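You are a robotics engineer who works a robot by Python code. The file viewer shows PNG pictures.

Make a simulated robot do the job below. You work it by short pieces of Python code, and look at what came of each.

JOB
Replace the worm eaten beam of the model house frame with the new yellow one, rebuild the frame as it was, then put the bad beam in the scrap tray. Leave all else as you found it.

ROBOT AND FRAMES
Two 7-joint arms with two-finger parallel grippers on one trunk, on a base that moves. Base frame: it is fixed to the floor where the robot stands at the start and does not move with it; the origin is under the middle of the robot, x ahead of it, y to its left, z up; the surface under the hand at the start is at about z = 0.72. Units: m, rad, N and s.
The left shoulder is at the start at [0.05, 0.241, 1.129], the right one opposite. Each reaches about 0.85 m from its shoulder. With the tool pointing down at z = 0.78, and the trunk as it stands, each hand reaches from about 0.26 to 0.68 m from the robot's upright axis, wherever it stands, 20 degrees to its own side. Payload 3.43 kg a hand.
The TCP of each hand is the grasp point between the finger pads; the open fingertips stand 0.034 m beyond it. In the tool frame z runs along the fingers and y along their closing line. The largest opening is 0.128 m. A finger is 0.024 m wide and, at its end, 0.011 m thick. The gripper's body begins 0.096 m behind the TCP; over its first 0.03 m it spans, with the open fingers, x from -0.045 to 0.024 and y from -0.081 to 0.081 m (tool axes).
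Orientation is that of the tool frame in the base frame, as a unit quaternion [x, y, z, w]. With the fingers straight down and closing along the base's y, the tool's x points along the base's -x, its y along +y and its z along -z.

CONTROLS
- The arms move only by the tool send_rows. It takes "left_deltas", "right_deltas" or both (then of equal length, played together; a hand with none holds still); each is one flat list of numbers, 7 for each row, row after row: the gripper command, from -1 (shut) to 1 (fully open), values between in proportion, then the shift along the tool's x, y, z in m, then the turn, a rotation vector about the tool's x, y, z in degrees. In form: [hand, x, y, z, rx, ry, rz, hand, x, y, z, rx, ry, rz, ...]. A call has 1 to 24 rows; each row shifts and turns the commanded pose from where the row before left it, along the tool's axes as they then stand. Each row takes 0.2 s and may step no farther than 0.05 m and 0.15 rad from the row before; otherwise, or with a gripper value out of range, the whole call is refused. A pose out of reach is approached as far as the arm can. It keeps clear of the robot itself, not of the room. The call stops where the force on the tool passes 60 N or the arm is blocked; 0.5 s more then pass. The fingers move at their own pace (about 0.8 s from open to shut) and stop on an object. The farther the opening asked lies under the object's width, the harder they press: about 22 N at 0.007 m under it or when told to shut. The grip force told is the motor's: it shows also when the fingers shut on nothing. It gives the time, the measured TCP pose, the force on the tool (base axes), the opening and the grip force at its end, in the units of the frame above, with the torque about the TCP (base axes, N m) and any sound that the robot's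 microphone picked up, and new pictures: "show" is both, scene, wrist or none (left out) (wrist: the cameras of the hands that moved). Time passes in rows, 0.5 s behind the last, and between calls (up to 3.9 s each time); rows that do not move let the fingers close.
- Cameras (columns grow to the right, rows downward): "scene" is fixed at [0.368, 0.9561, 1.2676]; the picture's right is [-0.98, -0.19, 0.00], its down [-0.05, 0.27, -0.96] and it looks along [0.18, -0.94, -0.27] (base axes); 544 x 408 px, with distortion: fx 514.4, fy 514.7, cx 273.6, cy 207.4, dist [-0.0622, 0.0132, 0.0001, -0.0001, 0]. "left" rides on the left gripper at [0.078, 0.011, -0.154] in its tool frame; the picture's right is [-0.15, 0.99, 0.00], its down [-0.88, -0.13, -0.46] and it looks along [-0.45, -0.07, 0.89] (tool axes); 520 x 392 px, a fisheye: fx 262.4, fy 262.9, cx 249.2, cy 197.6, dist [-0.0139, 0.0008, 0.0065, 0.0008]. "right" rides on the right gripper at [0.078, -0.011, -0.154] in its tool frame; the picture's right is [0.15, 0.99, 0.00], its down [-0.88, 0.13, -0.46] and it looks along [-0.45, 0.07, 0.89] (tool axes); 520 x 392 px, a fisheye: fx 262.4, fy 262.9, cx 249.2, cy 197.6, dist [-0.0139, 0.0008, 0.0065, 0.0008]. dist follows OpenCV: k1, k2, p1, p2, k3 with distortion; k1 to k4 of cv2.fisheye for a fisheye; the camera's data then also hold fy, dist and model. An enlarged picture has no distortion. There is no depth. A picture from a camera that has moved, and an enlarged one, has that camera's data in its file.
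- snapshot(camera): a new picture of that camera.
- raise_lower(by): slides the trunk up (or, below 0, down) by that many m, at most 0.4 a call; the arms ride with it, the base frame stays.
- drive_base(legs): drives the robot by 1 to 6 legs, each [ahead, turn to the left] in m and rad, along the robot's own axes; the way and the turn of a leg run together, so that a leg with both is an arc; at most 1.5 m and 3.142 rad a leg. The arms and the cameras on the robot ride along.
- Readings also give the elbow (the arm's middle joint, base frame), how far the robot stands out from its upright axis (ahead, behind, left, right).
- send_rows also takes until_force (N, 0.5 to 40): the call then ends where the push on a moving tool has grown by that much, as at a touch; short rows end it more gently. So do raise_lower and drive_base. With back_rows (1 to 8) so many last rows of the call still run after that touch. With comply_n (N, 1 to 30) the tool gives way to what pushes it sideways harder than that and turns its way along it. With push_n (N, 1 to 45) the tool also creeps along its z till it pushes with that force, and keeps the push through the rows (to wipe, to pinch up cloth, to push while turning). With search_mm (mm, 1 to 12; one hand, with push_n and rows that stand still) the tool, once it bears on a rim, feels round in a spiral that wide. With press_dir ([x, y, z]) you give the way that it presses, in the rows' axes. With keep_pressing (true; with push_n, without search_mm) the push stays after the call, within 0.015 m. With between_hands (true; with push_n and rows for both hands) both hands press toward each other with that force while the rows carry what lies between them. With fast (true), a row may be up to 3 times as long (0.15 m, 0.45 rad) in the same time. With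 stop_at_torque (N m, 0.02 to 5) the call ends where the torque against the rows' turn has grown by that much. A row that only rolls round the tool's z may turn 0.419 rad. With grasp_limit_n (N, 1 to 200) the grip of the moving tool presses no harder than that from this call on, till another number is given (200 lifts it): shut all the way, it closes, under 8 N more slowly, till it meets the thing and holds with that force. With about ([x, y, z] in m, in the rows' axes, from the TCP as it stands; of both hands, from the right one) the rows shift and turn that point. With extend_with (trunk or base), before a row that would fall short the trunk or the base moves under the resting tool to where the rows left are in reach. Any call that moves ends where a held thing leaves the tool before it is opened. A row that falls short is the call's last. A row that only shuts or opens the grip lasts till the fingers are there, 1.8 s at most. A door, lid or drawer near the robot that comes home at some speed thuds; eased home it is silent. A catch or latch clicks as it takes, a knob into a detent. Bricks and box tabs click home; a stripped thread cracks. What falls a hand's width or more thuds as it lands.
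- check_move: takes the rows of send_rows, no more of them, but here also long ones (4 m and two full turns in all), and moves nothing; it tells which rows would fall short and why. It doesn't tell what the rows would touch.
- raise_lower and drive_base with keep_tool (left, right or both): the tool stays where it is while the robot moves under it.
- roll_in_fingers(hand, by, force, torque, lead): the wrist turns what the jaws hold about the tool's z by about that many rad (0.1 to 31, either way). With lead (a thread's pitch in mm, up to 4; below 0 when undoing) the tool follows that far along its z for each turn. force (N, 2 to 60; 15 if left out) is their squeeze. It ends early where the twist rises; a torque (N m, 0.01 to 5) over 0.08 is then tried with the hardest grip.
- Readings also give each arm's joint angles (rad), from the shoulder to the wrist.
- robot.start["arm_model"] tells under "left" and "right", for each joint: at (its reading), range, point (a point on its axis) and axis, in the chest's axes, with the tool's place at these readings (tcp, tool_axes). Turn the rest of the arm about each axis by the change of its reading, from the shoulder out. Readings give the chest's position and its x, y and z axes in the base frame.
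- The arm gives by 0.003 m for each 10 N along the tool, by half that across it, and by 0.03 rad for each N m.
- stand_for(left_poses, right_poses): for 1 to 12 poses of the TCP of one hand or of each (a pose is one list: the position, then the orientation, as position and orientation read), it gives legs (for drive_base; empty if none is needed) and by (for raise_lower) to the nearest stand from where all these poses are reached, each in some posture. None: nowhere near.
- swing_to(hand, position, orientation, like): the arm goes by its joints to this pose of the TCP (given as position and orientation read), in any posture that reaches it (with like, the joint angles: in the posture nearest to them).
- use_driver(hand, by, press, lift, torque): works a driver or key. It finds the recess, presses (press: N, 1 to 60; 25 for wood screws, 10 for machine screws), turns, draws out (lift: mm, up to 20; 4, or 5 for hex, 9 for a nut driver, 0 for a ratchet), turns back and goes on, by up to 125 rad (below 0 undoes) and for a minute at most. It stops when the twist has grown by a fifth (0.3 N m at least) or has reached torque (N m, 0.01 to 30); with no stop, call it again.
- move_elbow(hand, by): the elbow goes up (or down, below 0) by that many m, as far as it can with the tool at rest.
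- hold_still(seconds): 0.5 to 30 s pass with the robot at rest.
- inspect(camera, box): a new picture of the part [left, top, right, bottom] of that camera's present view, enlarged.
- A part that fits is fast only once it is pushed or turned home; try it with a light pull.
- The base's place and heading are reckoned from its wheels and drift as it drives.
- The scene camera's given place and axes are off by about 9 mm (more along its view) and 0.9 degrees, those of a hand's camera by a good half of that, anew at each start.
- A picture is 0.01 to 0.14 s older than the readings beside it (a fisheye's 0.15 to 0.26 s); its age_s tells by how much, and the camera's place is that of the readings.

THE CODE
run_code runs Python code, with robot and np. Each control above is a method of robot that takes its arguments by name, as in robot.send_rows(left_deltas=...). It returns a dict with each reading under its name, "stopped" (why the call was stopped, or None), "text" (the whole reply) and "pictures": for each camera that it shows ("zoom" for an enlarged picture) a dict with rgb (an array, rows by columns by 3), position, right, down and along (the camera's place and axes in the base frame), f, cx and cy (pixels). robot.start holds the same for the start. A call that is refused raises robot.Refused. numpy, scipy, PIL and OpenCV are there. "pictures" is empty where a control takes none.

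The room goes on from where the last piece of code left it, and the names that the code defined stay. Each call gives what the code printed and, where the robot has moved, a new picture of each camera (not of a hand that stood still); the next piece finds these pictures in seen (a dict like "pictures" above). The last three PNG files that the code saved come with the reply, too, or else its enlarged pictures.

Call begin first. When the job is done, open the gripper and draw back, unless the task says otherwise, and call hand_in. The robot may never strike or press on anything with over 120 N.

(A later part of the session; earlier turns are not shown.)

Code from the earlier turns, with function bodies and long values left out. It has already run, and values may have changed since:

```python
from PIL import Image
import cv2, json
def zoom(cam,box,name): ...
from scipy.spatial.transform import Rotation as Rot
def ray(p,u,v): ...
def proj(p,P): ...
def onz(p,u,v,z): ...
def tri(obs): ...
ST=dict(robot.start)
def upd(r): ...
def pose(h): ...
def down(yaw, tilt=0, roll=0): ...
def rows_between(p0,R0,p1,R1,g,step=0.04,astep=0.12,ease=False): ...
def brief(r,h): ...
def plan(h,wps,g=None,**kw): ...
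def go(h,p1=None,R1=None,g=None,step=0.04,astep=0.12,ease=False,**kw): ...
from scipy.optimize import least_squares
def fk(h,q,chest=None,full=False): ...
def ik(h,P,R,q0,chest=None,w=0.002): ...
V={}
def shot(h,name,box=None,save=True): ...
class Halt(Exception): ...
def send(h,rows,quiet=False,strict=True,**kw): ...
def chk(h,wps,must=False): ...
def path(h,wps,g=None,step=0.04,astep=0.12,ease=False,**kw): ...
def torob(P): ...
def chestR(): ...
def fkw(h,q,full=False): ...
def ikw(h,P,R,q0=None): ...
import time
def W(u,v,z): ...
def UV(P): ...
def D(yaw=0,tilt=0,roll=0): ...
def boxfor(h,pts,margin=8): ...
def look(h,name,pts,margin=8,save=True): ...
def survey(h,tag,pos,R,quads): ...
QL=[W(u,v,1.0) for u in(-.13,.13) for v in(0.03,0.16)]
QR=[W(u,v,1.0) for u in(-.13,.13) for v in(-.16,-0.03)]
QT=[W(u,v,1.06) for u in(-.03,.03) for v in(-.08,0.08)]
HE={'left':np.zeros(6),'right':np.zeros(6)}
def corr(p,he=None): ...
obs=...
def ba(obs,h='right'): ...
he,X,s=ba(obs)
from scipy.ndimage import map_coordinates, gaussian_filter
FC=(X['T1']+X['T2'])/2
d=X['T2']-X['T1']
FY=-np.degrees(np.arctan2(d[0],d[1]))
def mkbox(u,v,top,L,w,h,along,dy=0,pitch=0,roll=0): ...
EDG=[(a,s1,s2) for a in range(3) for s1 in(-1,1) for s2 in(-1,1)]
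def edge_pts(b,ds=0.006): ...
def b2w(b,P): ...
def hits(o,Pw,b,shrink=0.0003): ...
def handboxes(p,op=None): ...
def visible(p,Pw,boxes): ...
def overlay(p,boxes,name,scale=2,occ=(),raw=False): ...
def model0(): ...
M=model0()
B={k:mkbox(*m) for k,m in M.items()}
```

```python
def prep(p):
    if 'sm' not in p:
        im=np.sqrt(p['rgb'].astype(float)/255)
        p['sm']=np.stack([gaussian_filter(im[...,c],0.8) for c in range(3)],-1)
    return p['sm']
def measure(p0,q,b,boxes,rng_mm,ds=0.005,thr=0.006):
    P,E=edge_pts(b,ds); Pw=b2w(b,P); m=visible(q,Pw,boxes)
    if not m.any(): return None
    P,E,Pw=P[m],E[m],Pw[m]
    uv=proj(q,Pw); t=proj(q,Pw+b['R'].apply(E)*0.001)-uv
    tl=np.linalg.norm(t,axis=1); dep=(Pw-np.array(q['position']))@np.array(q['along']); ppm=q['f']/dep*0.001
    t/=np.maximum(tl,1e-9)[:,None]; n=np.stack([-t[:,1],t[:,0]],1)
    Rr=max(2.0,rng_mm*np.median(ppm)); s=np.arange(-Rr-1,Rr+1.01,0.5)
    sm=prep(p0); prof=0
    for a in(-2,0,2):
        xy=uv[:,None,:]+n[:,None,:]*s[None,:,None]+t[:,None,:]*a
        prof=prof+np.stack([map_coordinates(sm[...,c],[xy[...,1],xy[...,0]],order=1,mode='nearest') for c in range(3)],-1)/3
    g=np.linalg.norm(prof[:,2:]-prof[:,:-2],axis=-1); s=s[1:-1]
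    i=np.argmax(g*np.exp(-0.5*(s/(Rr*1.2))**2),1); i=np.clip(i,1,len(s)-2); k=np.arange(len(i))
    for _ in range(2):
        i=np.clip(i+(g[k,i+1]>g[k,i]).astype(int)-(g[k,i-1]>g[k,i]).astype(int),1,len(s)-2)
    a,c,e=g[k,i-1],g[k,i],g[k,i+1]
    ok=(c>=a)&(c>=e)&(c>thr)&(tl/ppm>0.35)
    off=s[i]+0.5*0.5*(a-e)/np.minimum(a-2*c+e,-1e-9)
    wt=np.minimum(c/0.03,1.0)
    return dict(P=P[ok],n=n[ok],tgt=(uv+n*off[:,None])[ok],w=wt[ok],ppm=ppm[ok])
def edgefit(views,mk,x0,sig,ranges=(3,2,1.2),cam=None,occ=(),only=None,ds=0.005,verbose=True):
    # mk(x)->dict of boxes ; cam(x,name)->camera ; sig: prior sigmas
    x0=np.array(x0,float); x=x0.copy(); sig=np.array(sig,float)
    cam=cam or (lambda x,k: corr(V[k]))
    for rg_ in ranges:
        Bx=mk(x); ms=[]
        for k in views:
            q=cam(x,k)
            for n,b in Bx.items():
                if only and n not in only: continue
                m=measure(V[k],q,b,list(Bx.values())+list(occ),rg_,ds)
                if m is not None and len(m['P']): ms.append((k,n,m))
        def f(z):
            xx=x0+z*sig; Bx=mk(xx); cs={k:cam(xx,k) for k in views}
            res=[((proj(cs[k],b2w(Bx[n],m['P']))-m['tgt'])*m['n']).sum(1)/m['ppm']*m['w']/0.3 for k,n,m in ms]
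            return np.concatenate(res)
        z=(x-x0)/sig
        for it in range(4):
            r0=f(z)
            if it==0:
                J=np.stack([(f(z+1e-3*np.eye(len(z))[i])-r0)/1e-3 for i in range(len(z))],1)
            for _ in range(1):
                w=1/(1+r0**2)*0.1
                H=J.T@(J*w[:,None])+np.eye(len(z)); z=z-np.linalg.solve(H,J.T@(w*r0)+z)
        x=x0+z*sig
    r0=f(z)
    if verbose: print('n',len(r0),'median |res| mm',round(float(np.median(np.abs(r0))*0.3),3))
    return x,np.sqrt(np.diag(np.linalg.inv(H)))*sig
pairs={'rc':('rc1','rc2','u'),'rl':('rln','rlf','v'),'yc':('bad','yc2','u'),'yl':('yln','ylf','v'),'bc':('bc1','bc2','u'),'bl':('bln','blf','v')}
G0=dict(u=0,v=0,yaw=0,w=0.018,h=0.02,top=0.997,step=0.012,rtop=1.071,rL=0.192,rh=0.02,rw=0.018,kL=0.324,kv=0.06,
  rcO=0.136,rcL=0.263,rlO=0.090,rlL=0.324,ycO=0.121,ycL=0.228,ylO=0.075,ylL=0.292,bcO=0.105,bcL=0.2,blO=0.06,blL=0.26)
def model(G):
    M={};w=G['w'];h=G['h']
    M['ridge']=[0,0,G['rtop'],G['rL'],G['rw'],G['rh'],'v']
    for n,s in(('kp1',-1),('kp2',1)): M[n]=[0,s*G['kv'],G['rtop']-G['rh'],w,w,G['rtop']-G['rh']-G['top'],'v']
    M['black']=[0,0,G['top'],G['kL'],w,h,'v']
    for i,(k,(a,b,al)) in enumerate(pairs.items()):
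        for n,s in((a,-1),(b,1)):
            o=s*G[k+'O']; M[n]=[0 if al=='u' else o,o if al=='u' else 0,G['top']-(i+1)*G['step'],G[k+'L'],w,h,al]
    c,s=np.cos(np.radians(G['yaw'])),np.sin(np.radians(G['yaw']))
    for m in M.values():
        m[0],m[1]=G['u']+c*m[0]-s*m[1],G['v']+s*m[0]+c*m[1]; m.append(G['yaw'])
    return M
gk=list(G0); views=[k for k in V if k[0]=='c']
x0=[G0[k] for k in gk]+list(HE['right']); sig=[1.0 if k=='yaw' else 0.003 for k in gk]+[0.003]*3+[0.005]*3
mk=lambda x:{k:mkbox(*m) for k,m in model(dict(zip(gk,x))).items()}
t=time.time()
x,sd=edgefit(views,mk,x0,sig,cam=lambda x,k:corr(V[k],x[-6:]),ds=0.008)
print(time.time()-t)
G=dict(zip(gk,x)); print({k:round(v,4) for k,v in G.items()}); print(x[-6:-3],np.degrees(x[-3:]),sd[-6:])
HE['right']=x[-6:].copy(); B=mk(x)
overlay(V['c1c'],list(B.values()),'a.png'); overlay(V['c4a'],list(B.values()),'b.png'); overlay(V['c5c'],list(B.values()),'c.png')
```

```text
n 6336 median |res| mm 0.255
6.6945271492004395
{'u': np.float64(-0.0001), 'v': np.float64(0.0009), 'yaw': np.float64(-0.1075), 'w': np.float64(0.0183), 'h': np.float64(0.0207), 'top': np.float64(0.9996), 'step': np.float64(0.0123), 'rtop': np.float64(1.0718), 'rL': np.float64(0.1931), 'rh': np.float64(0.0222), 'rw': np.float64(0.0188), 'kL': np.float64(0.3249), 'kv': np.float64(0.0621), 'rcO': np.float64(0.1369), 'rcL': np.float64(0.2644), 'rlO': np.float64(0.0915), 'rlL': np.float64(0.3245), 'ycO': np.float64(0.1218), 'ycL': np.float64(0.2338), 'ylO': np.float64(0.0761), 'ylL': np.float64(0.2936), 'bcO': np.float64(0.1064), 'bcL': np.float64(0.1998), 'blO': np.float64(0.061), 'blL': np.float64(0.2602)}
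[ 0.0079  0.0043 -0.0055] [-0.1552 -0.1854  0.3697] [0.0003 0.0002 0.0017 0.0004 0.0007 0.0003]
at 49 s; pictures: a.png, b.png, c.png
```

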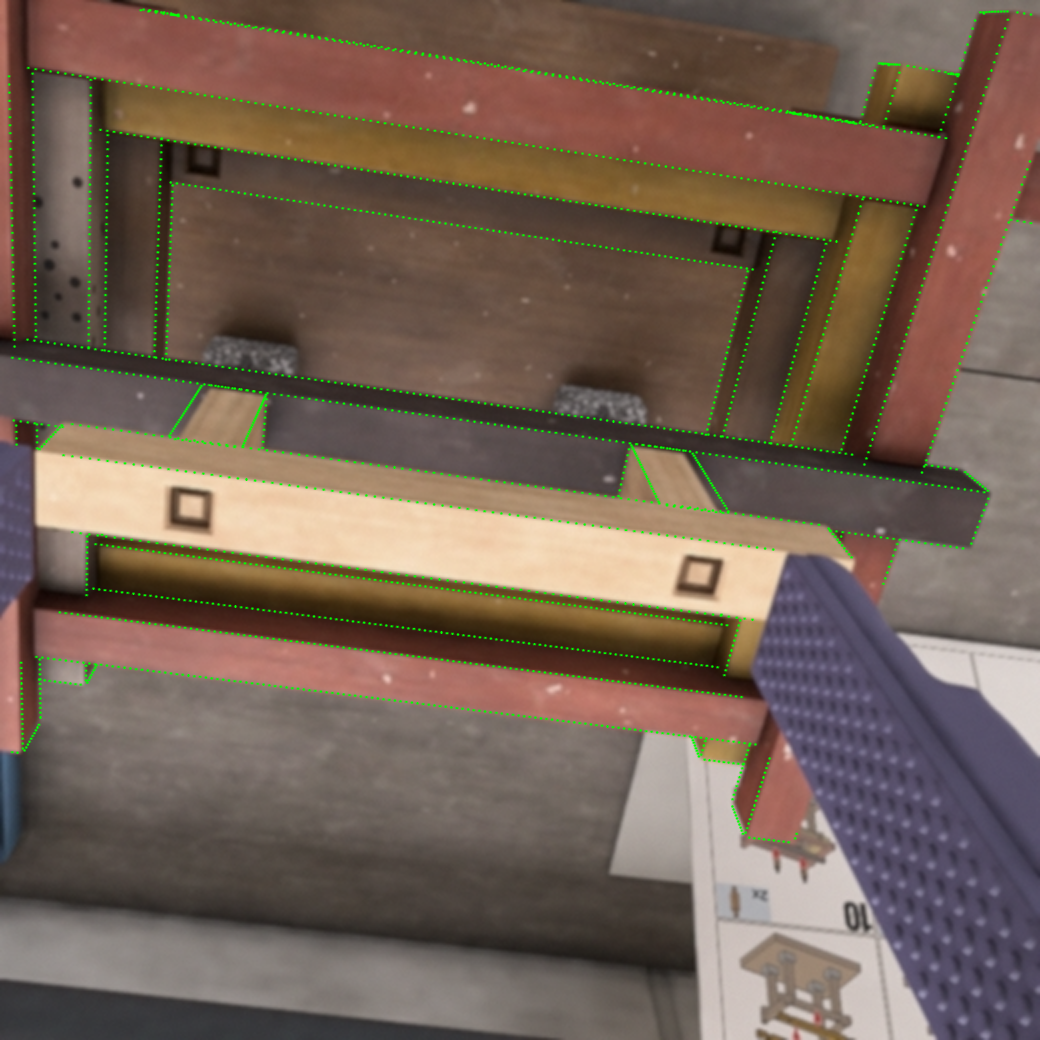

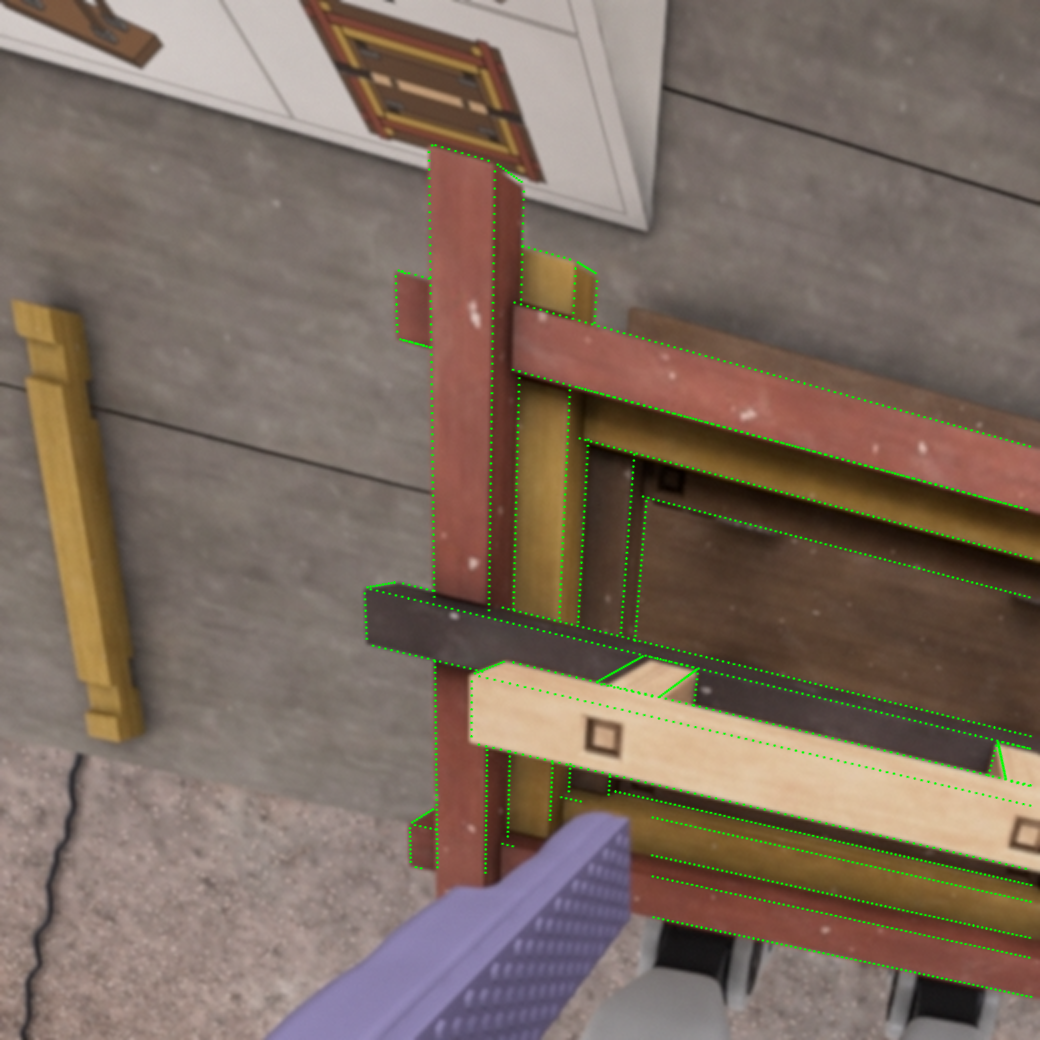

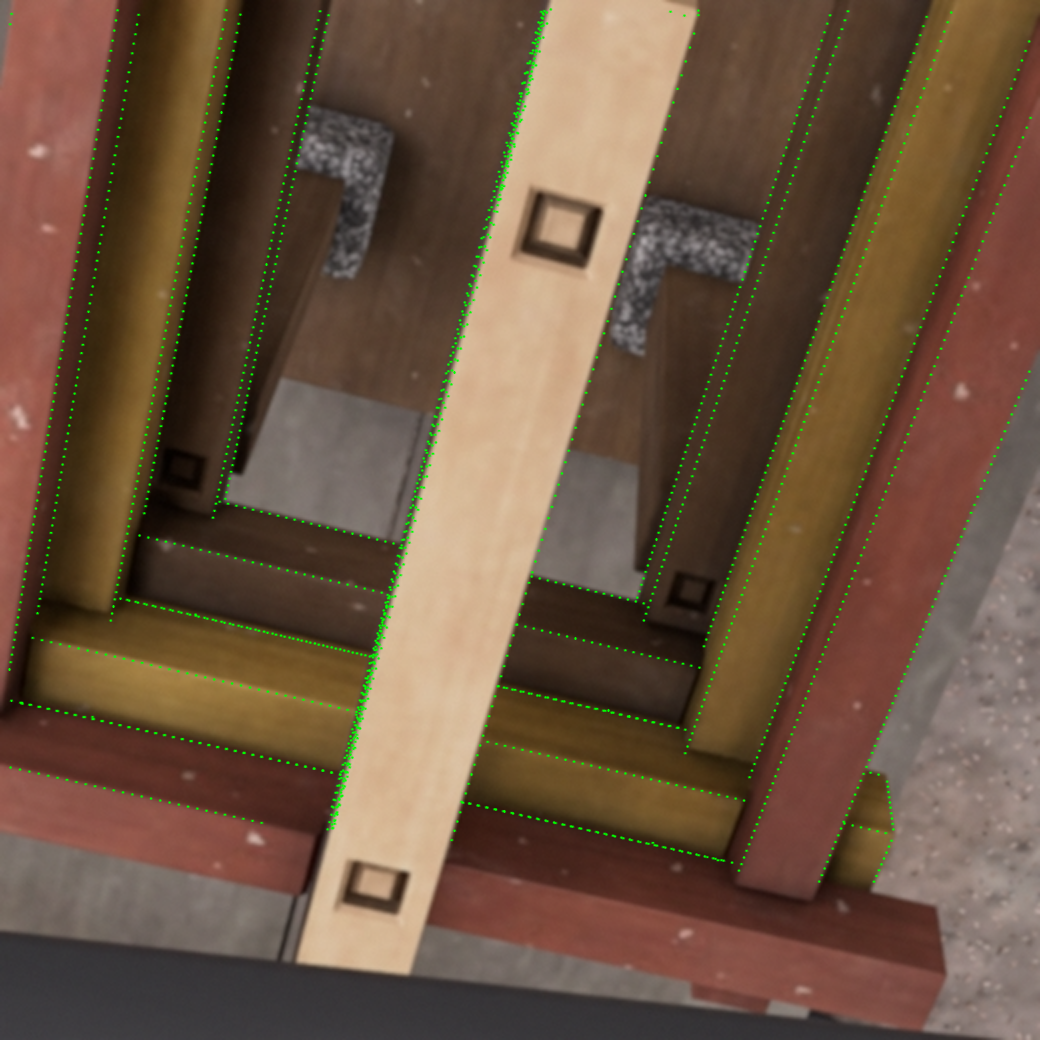

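```python
path('right',[(W(0,-0.27,1.17),D(-262))],quiet=True)
QE=[W(u,-0.14,z) for u in(-.135,.135) for z in(0.92,1.0)]
QE1=[W(u,-0.14,z) for u in(0,.135) for z in(0.92,1.0)]
QE2=[W(u,-0.14,z) for u in(-.135,0) for z in(0.92,1.0)]
survey('right','c6',W(0,-0.26,1.03),D(-265,35),[QE,QE1,QE2])
```

```text
c6 [ 2.04  1.15 -2.16  1.69 -0.81  1.2   1.81]
at 53 s; pictures: scene, right, c6a.png, c6b.png, c6c.png
```

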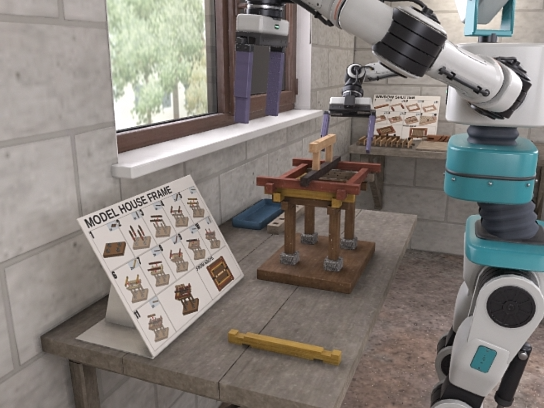

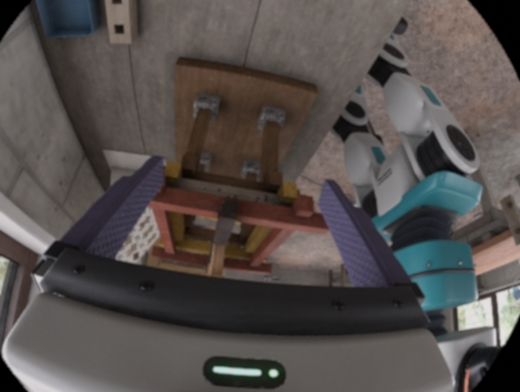

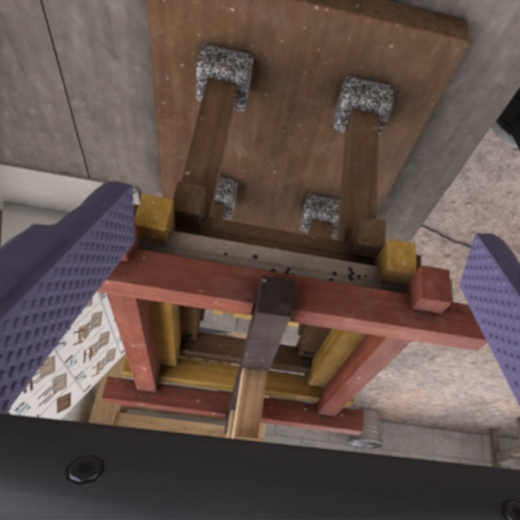

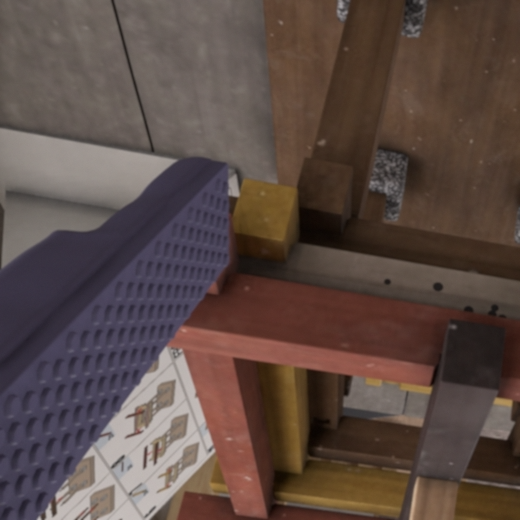

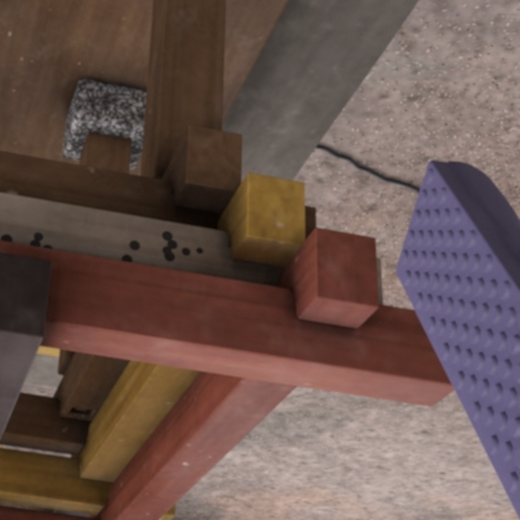

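```python
path('right',[(W(0,-0.27,1.15),D(-262,10))],quiet=True)
survey('right','c7',W(0,-0.16,1.26),D(-180,-5),[QL+QR,QR])
survey('right','c8',W(-0.05,-0.25,1.10),D(-90,-32),[QL+QR,QR])
path('right',[(W(-0.03,-0.22,1.18),D(-45,0))],quiet=True)
survey('right','c9',W(-0.05,-0.06,1.15),D(0,22),[QL,QR,QT])
views=[k for k in V if k[0]=='c']
x0=[G[k] for k in gk]+list(HE['right'])
x,sd=edgefit(views,mk,x0,sig,cam=lambda x,k:corr(V[k],x[-6:]),ds=0.008,ranges=(4,3,2,1.2))
G=dict(zip(gk,x)); print({k:round(float(v),4) for k,v in G.items()}); print(x[-6:-3],np.degrees(x[-3:]),sd[-6:])
HE['right']=x[-6:].copy(); B=mk(x)
overlay(V['c6a'],list(B.values()),'a.png'); overlay(V['c8a'],list(B.values()),'b.png'); overlay(V['c9c'],list(B.values()),'c.png')
```

```text
c7 [ 2.36  0.57 -1.81  1.52 -1.    1.76  0.96]
c8 [ 1.91  1.34 -1.7   1.94 -0.97  1.39 -0.94]
c9 [ 2.09  0.48 -1.58  2.07 -1.44  1.57 -1.52]
n 10635 median |res| mm 0.325
{'u': -0.0005, 'v': 0.0011, 'yaw': 0.5265, 'w': 0.0181, 'h': 0.0211, 'top': 1.0042, 'step': 0.0123, 'rtop': 1.077, 'rL': 0.1909, 'rh': 0.022, 'rw': 0.0187, 'kL': 0.3221, 'kv': 0.0616, 'rcO': 0.136, 'rcL': 0.2624, 'rlO': 0.0909, 'rlL': 0.3222, 'ycO': 0.1209, 'ycL': 0.2323, 'ylO': 0.0756, 'ylL': 0.291, 'bcO': 0.1061, 'bcL': 0.1987, 'blO': 0.0604, 'blL': 0.2601}
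[ 0.0062  0.0032 -0.0079] [-0.1365 -0.0326 -0.2441] [0.0001 0.0001 0.0002 0.0003 0.0003 0.0003]
at 67 s; pictures: scene, right, a.png, b.png, c.png
```

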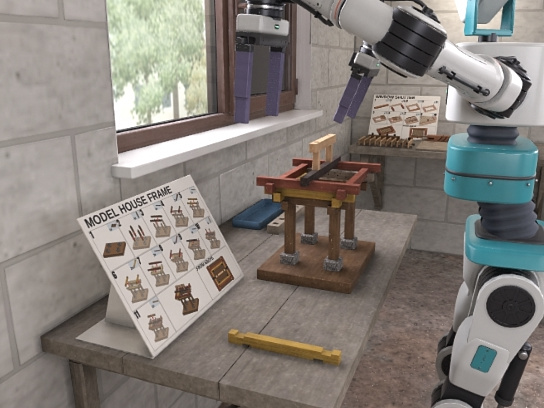

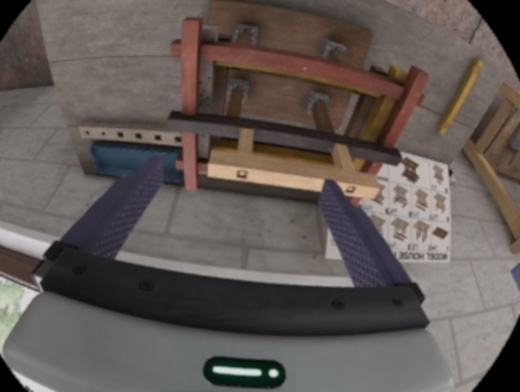

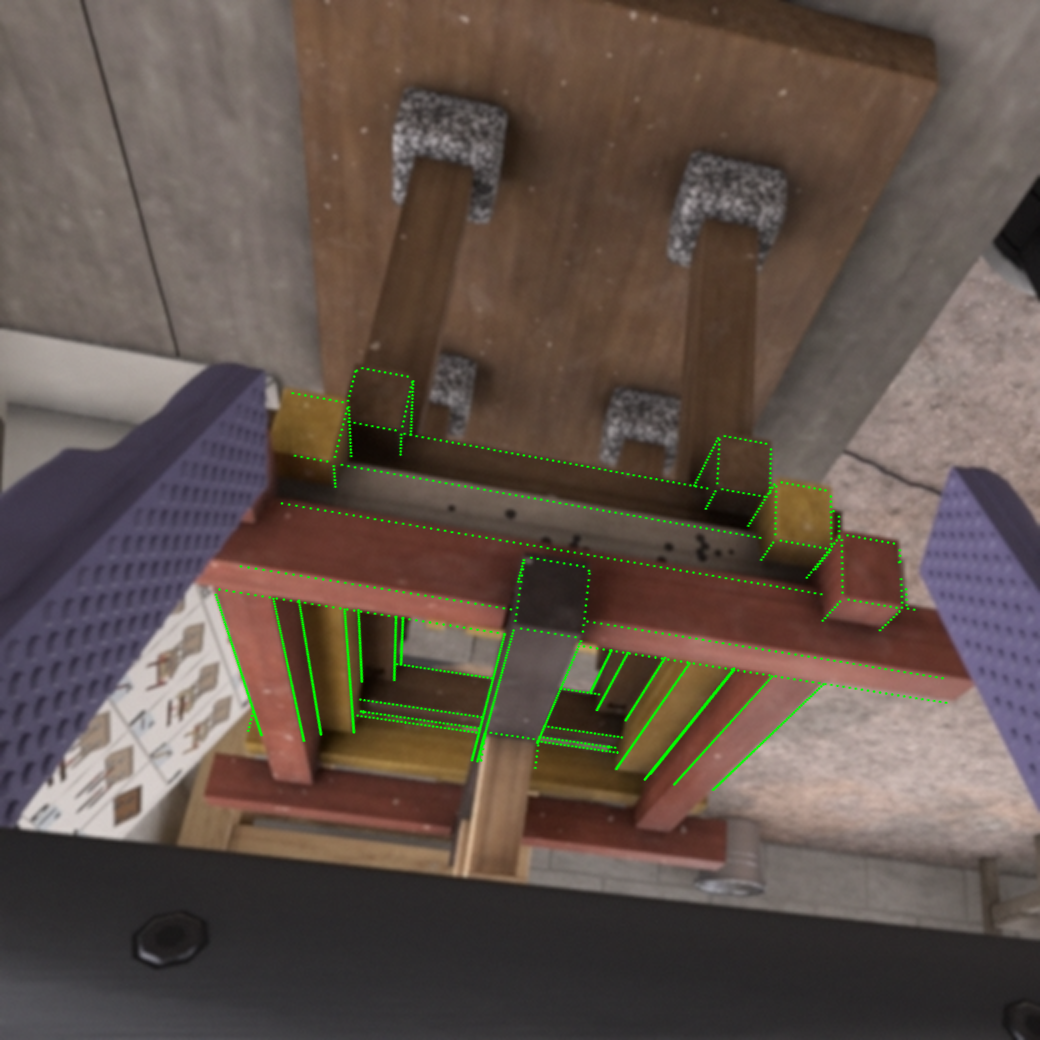

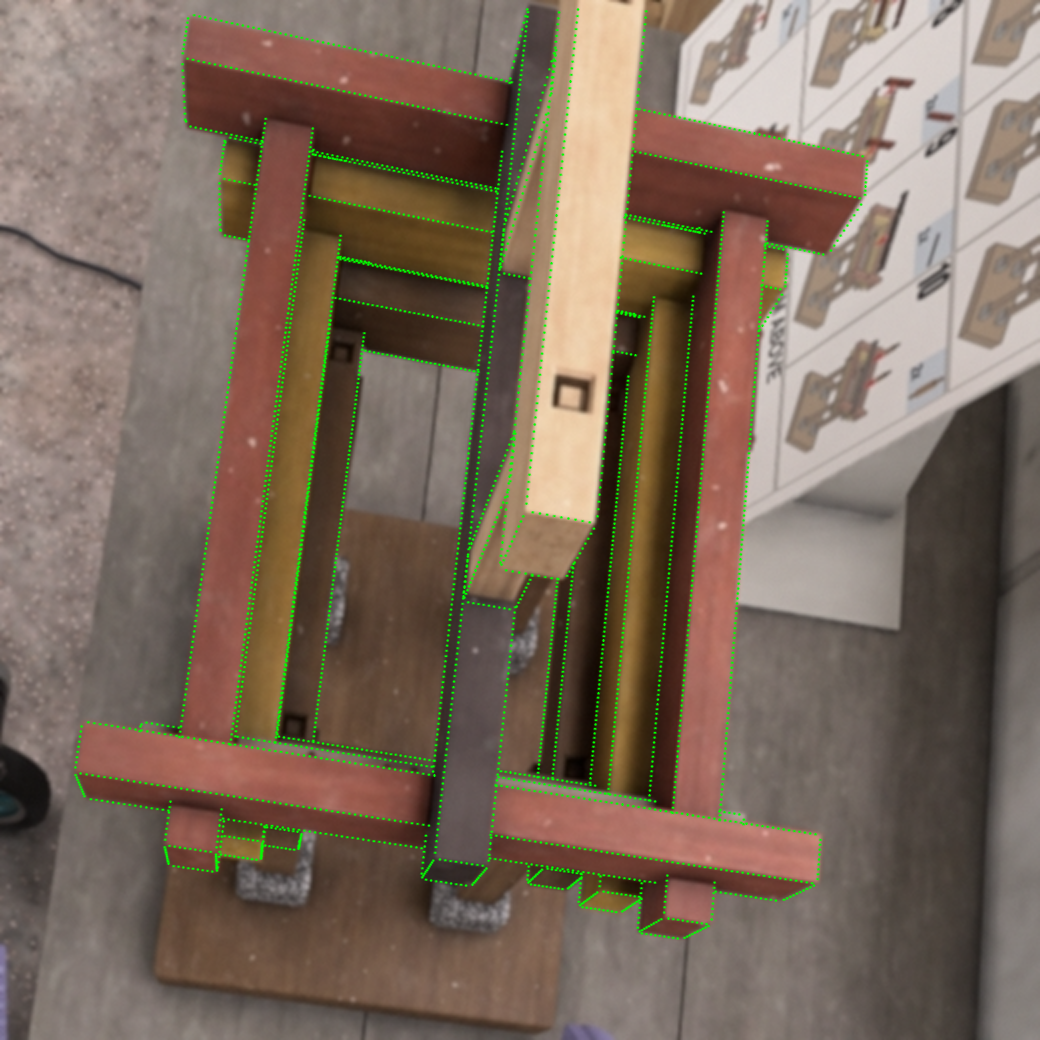

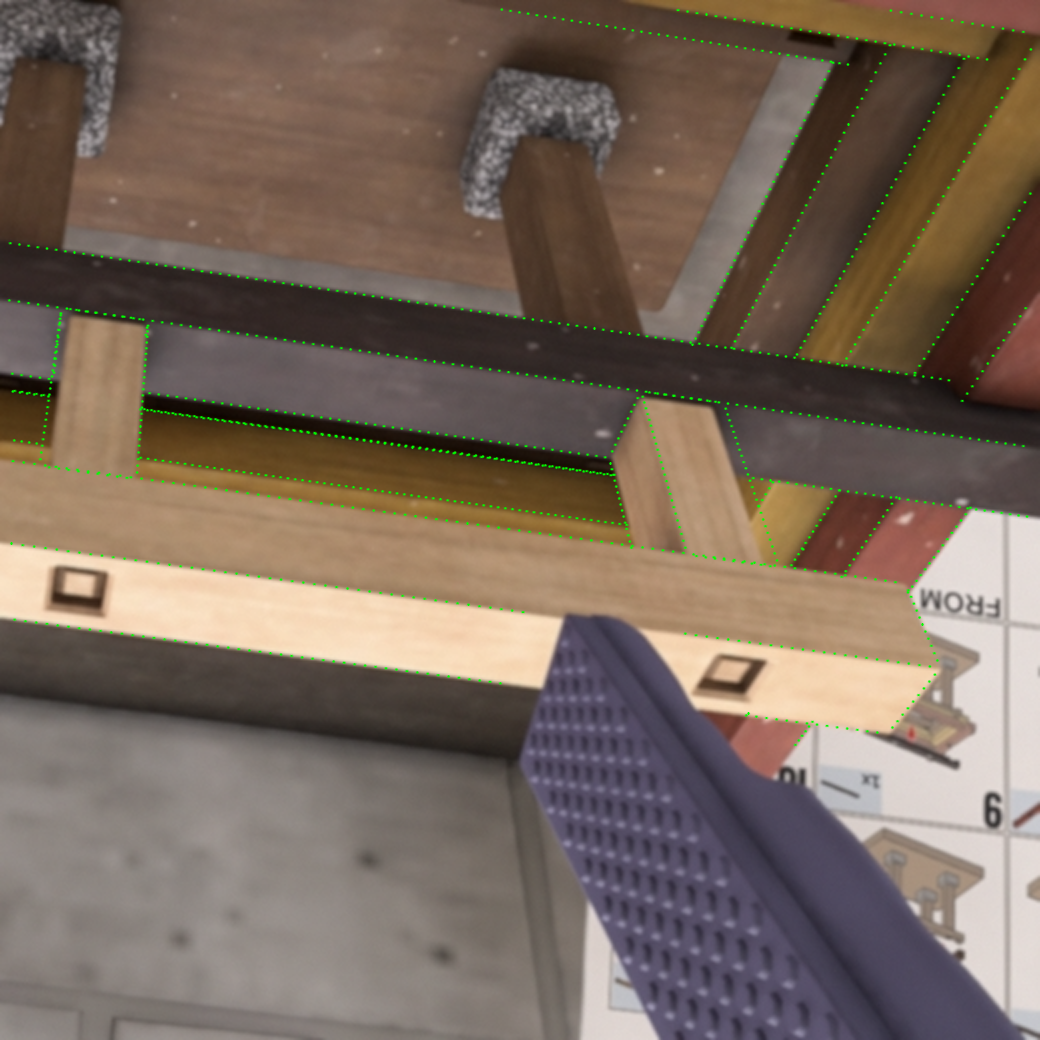

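```python
def toolpt(p,t): return p['tp']+p['tR'].apply(t)
def grip(h,op,n=1,**kw):
    g=float(np.clip(op/0.128*2-1,-1,1))
    return send(h,[[g,0,0,0,0,0,0]]*n,**kw)
def marks(p,pts,name,scale=2):
    q=corr(p)
    im=cv2.resize(np.ascontiguousarray(q['rgb']),None,fx=scale,fy=scale,interpolation=cv2.INTER_CUBIC)
    for u,v in proj(q,pts): cv2.circle(im,(int(round(((u+.5)*scale-.5)*16)),int(round(((v+.5)*scale-.5)*16))),24,(0,255,0),-1,cv2.LINE_AA,4)
    Image.fromarray(im).save(name)
path('right',[(W(-0.05,-0.36,1.15),D(0,0))],quiet=True)
def fingerpts(p,op): return [toolpt(p,[sx*0.012,sy*op/2,z]) for sx in(-1,1) for sy in(-1,1) for z in(0.034,0.02,0.0,-0.02)]
for nm,op in(('f1',0.09),('f2',0.03)):
    r=grip('right',op,3); upd(robot.hold_still(seconds=0.6)); o=ST['right_opening']
    tp,tR=pose('right'); pp=dict(tp=tp,tR=tR)
    p=look('right',nm,fingerpts(pp,o),6,save=False); p['op']=o
    marks(p,fingerpts(p,o),nm+'.png')
    print(proj(corr(p),[toolpt(p,[sx*0.012,sy*o/2,0.034]) for sy in(-1,1) for sx in(1,-1)]),p['f'])
```

```text
right p [ 0.3713 -0.7259  1.1483] ypr [-10.56  -0.22   0.14] F [0.7, 0.0, 0.3] M [-0.02, -0.05, 0.04] op 0.0899 gf 0.0 stop None t 69.9
[[ 69.2679 144.1687]
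 [ 64.9673 227.6371]
 [408.9843 192.8604]
 [388.1586 271.6714]] 794.1
right p [ 0.3713 -0.7259  1.1483] ypr [-10.56  -0.22   0.14] F [0.0, 0.0, -1.0] M [0.0, -0.02, 0.02] op 0.0305 gf 0.0 stop None t 72.1
[[114.9572  61.7368]
 [ 95.3251 222.9558]
 [341.8318  94.2544]
 [311.1695 252.3642]] 1563.4
at 73 s; pictures: scene, right, f1.png, f2.png
```

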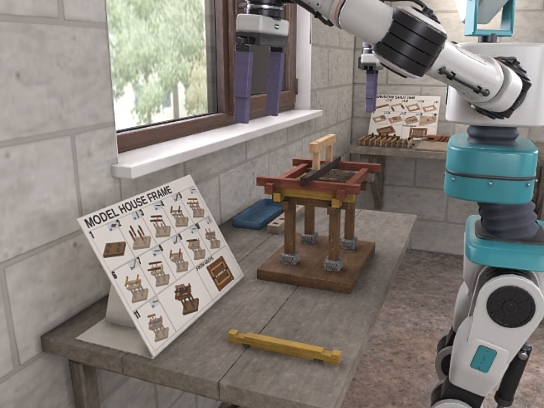

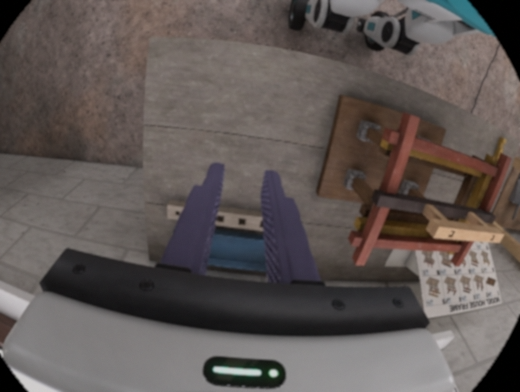

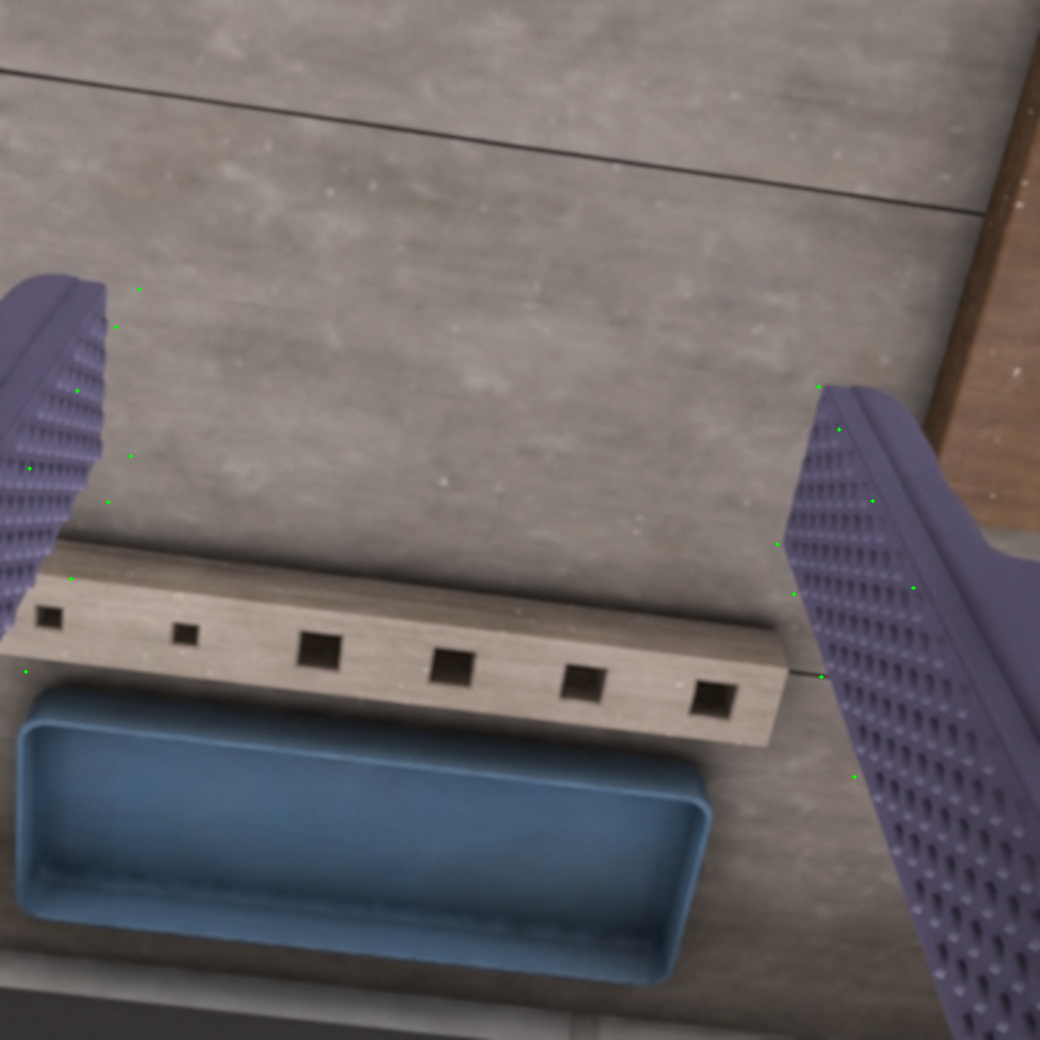

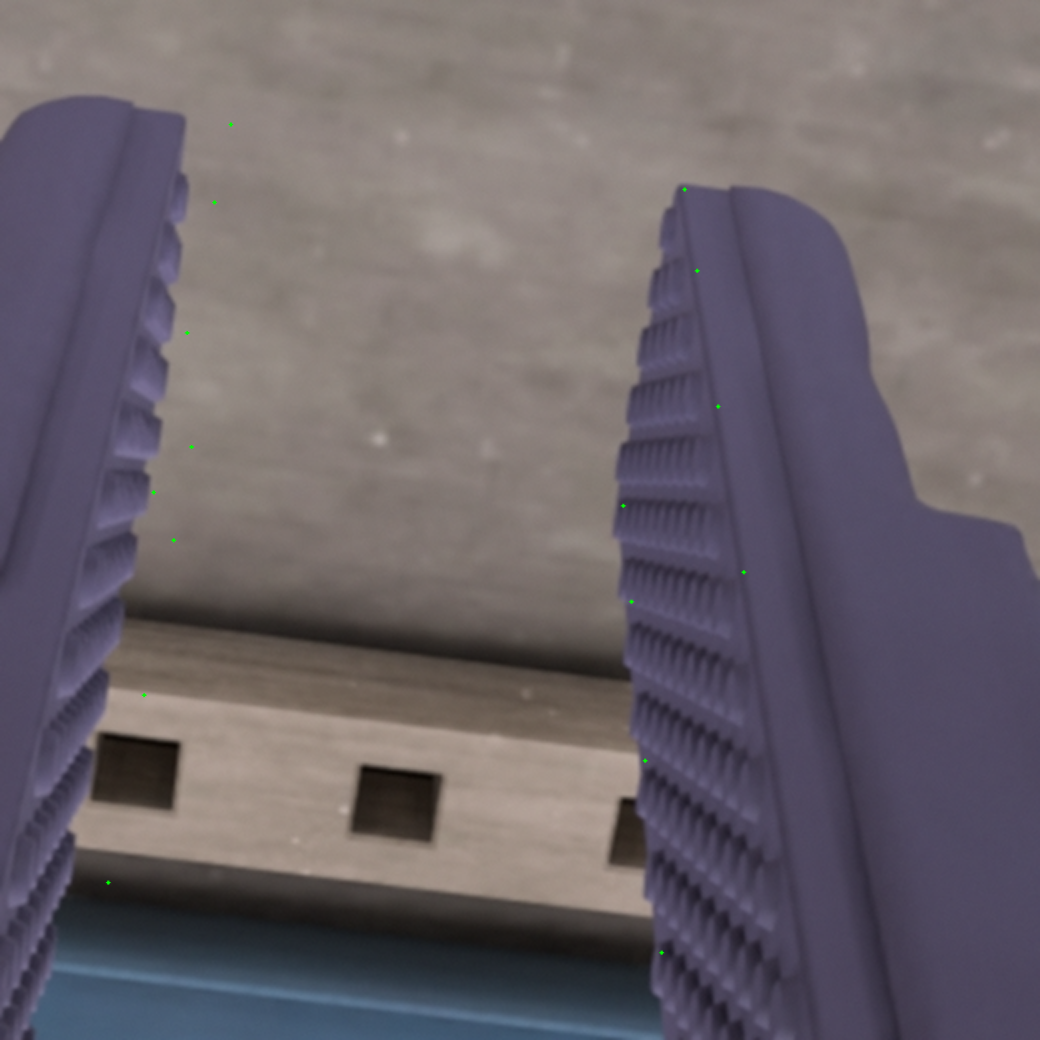

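```python
def corr(p,he=None):
    if p['cam']=='scene': return p
    he=HE[p['cam']] if he is None else he
    q=dict(p); Rt=p['tR']
    dR=Rt*Rot.from_rotvec(he[3:6])*Rt.inv()
    q['position']=np.array(p['position'])+Rt.apply(he[:3])
    q['right'],q['down'],q['along']=dR.apply(np.array([p['right'],p['down'],p['along']]))
    if len(he)>6:
        q['f']=p['f']*(1+he[6])
        if 'fy' in p: q['fy']=p['fy']*(1+he[6])
    return q
def edgefit(views,mk,x0,sig,ranges=(3,2,1.2),cam=None,occ=(),only=None,ds=0.005,verbose=True,extra=None,xi=None,perview=False):
    x0=np.array(x0,float); x=x0.copy() if xi is None else np.array(xi,float); sig=np.array(sig,float)
    cam=cam or (lambda x,k: corr(V[k]))
    for rg_ in ranges:
        Bx=mk(x); ms=[]
        for k in views:
            q=cam(x,k)
            for n,b in Bx.items():
                if only and n not in only: continue
                m=measure(V[k],q,b,list(Bx.values())+list(occ),rg_,ds)
                if m is not None and len(m['P']): ms.append((k,n,m))
        def f(z):
            xx=x0+z*sig; Bx=mk(xx); cs={k:cam(xx,k) for k in views}
            res=[((proj(cs[k],b2w(Bx[n],m['P']))-m['tgt'])*m['n']).sum(1)/m['ppm']*m['w']/0.3 for k,n,m in ms]
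            if extra: res.append(extra(xx))
            return np.concatenate(res)
        z=(x-x0)/sig; ne=len(extra(x)) if extra else 0
        for it in range(6):
            r0=f(z)
            if it==0: J=np.stack([(f(z+1e-3*np.eye(len(z))[i])-r0)/1e-3 for i in range(len(z))],1)
            w=1/(1+r0**2)*0.1
            if ne: w[-ne:]=1
            H=J.T@(J*w[:,None])+np.eye(len(z)); z=z-np.linalg.solve(H,J.T@(w*r0)+z)
        x=x0+z*sig
    r0=f(z)
    if verbose: print('n',len(r0),'median |res| mm',round(float(np.median(np.abs(r0))*0.3),3), 'extra',np.round(r0[-ne:],1) if ne else '')
    return x,np.sqrt(np.diag(np.linalg.inv(H)))*sig
FO={'right':[('f1',-1,1,(106,285)),('f1',1,1,(823,385)),('f2',-1,1,(185,115)),('f2',1,1,(678,184)),('f1',1,-1,(784,543)),('f1',-1,-1,(101,452))]}
def fres(h,he,dl,dx,dz):
    res=[]
    for k,sy,sx,uv in FO[h]:
        p=V[k]; P=toolpt(p,[sx*(0.012+dx),sy*(p['op']+dl)/2,0.034+dz])
        res+=list((proj(corr(p,he),P)[0]-((np.array(uv)+.5)/2-.5))/(p['f']/210)/(0.1 if sx>0 else 0.3))
    return np.array(res)
tags=sorted(set(k[:2] for k in views)); ng=len(gk)
def camx(x,k):
    i=tags.index(k[:2]); he=x[ng:ng+7].copy(); he[:6]+=x[ng+10+6*i:ng+16+6*i]
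    return corr(V[k],he)
x0=[G[k] for k in gk]+[0]*7+[0.0013,0,0]+[0]*(6*len(tags))
xi=[G[k] for k in gk]+list(HE['right'][:6])+[0]+[0.0013,0,0]+[0]*(6*len(tags))
sg=[1.0 if k=='yaw' else 0.005 for k in gk]+[0.004]*3+[0.008]*3+[0.01]+[0.001,0.0003,0.0005]+([0.0005]*3+[0.002]*3)*len(tags)
t=time.time()
x,sd=edgefit(views,mk,x0,sg,cam=camx,ds=0.012,ranges=(3,2,1.2),extra=lambda x:fres('right',x[ng:ng+7],*x[ng+7:ng+10]),xi=xi)
print(time.time()-t)
G2=dict(zip(gk,x)); print({k:round(float(v),4) for k,v in G2.items()}); he=x[ng:ng+7]; print(he[:3],np.degrees(he[3:6]),he[6],x[ng+7:ng+10],sd[ng:ng+7])
for i,tg in enumerate(tags):
    e=x[ng+10+6*i:ng+16+6*i]; print(tg,np.round(e[:3]*1000,1),np.round(np.degrees(e[3:]),2))
```

```text
n 7718 median |res| mm 0.16 extra [ 2.3 -0.4  0.1 -0.7 -1.1  0.7  1.4  0.9 -1.1  0.5  0.1  0.9]
17.223193407058716
{'u': 0.0001, 'v': -0.0003, 'yaw': 0.2495, 'w': 0.0179, 'h': 0.0209, 'top': 1.0025, 'step': 0.012, 'rtop': 1.0749, 'rL': 0.1896, 'rh': 0.022, 'rw': 0.0183, 'kL': 0.3191, 'kv': 0.061, 'rcO': 0.1347, 'rcL': 0.259, 'rlO': 0.0898, 'rlL': 0.3191, 'ycO': 0.1197, 'ycL': 0.2292, 'ylO': 0.0746, 'ylL': 0.2886, 'bcO': 0.1049, 'bcL': 0.1965, 'blO': 0.0599, 'blL': 0.2563}
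[ 0.0033  0.0053 -0.002 ] [-0.1752  0.0553 -0.0231] -0.0022765440614996146 [ 0.0019 -0.0002  0.    ] [0.0003 0.0002 0.0007 0.0007 0.0008 0.001  0.0016]
c1 [ 0.1 -1.   0. ] [0.24 0.02 0.03]
c2 [ 0.2 -0.9  0.2] [0.13 0.02 0.04]
c3 [ 0.3 -0.4  0.2] [-0.    0.07  0.01]
c4 [ 1.  -0.2 -0.4] [0.05 0.13 0.08]
c5 [-0.2 -1.3  0.3] [ 0.15 -0.08  0.08]
c6 [-0.3 -0.4  0. ] [ 0.17 -0.04  0.07]
c7 [-0.1 -0.5 -0.1] [ 0.11 -0.    0.03]
c8 [ 0.4 -0.8 -0.6] [0.09 0.1  0.1 ]
c9 [ 0.7 -0.9  0.3] [ 0.22  0.12 -0.01]
at 73 s; pictures: none, as the robot has not moved
```

```python
HE['right']=he.copy(); HE['left']=np.zeros(7)
FC=W(G2['u'],G2['v'],0); FY=FY+G2['yaw']; print(FC,FY)
G=dict(u=0,v=0,yaw=0,w=0.018,h=0.021,top=1.0025,step=0.012,rtop=1.075,rL=0.19,rh=0.022,rw=0.018,kL=0.32,kv=0.06,rcO=0.135,rcL=0.26,rlO=0.09,rlL=0.32,ycO=0.12,ycL=0.23,ylO=0.075,ylL=0.29,bcO=0.105,bcL=0.2,blO=0.06,blL=0.26)
MOD=model(G)
for k in('kp1','kp2'): MOD[k][3]=MOD[k][4]=0.016
PRESENT=list(MOD)
def shot(h,name,box=None,save=True):
    if box is None: p=robot.snapshot(camera=h)['pictures'][h]
    else: p=robot.inspect(camera=h,box=box)['pictures']['zoom']
    p=dict(p); p['cam']=h
    if h!='scene': p['tp'],p['tR']=pose(h); p['op']=ST[h+'_opening']
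    V[name]=p
    if save: Image.fromarray(p['rgb']).save(name+'.png')
    return p
def frameboxes(g=(0,0,0,0),off=None,parts=None):
    # g: du,dv,dz,dyaw of whole frame ; off: {part:(du,dv,dz,dyaw,dpitch)}
    c,s=np.cos(np.radians(g[3])),np.sin(np.radians(g[3])); out={}
    for k in (parts or PRESENT):
        m=list(MOD[k]); o=(off or {}).get(k,(0,0,0,0,0))
        u,v=m[0]+o[0],m[1]+o[1]
        out[k]=mkbox(g[0]+c*u-s*v,g[1]+s*u+c*v,m[2]+g[2]+o[2],*m[3:7],dy=g[3]+o[3],pitch=o[4])
    return out
def locate(views,free=(),g0=(0,0,0,0),ranges=(3,2,1.2),occ=(),zs=0.002):
    free=list(free)
    mk=lambda x:frameboxes(x[:4],{k:x[4+5*i:9+5*i] for i,k in enumerate(free)})
    x,sd=edgefit(views,mk,list(g0)+[0]*(5*len(free)),[0.004,0.004,zs,1.0]+[0.001,0.001,0.0005,0.4,0.2]*len(free),ranges=ranges,occ=occ)
    print('frame du,dv,dz mm',np.round(x[:3]*1000,2),'yaw',round(x[3],2),' sd',np.round(sd[:3]*1000,2))
    Bx=mk(x)
    for i,k in enumerate(free):
        o=x[4+5*i:9+5*i]; print('  ',k,'rel mm',np.round(o[:3]*1000,2),'yaw,pitch',np.round(o[3:],2),' centre',UV(Bx[k]['c']))
    return x,Bx
def tiles(h,tag,sets,margin=4):
    upd(robot.hold_still(seconds=0.6)); out=[]
    for i,pts in enumerate(sets):
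        look(h,tag+'abcdefgh'[i],pts,margin,save=False); out.append(tag+'abcdefgh'[i])
    return out
grip('right',0.07,1,quiet=True)
path('right',[(W(-0.03,-0.2,1.16),D(-60)),(W(0,0,1.14),D(-90))])
vs=tiles('right','r1',[[W(u,v,1.0) for u in(-.1,.1) for v in(0.03,0.15)],[W(u,v,1.0) for u in(-.1,.1) for v in(-.16,0.0)]])
x,Bx=locate(vs,['black','ridge'])
overlay(V[vs[0]],list(Bx.values()),'a.png'); overlay(V[vs[1]],list(Bx.values()),'b.png')
```

```text
[ 0.4859 -0.3829  0.    ] -10.559978915840896
right p [ 0.4851 -0.382   1.1411] ypr [-100.87   -0.18   -0.15] F [0.1, 0.4, -0.7] M [0.0, -0.02, -0.03] op 0.0705 gf 0.0 stop None t 77.0
n 1403 median |res| mm 0.116 extra 
frame du,dv,dz mm [ 1.66  0.42 -1.01] yaw 0.05  sd [0.05 0.05 0.12]
   black rel mm [-0.37 -0.07 -0.06] yaw,pitch [-0.04 -0.01]  centre [0.0013 0.0004 0.9909]
   ridge rel mm [-0.36  0.04  0.05] yaw,pitch [-0.02 -0.02]  centre [0.0013 0.0005 1.063 ]
at 78 s; pictures: scene, right, a.png, b.png
```

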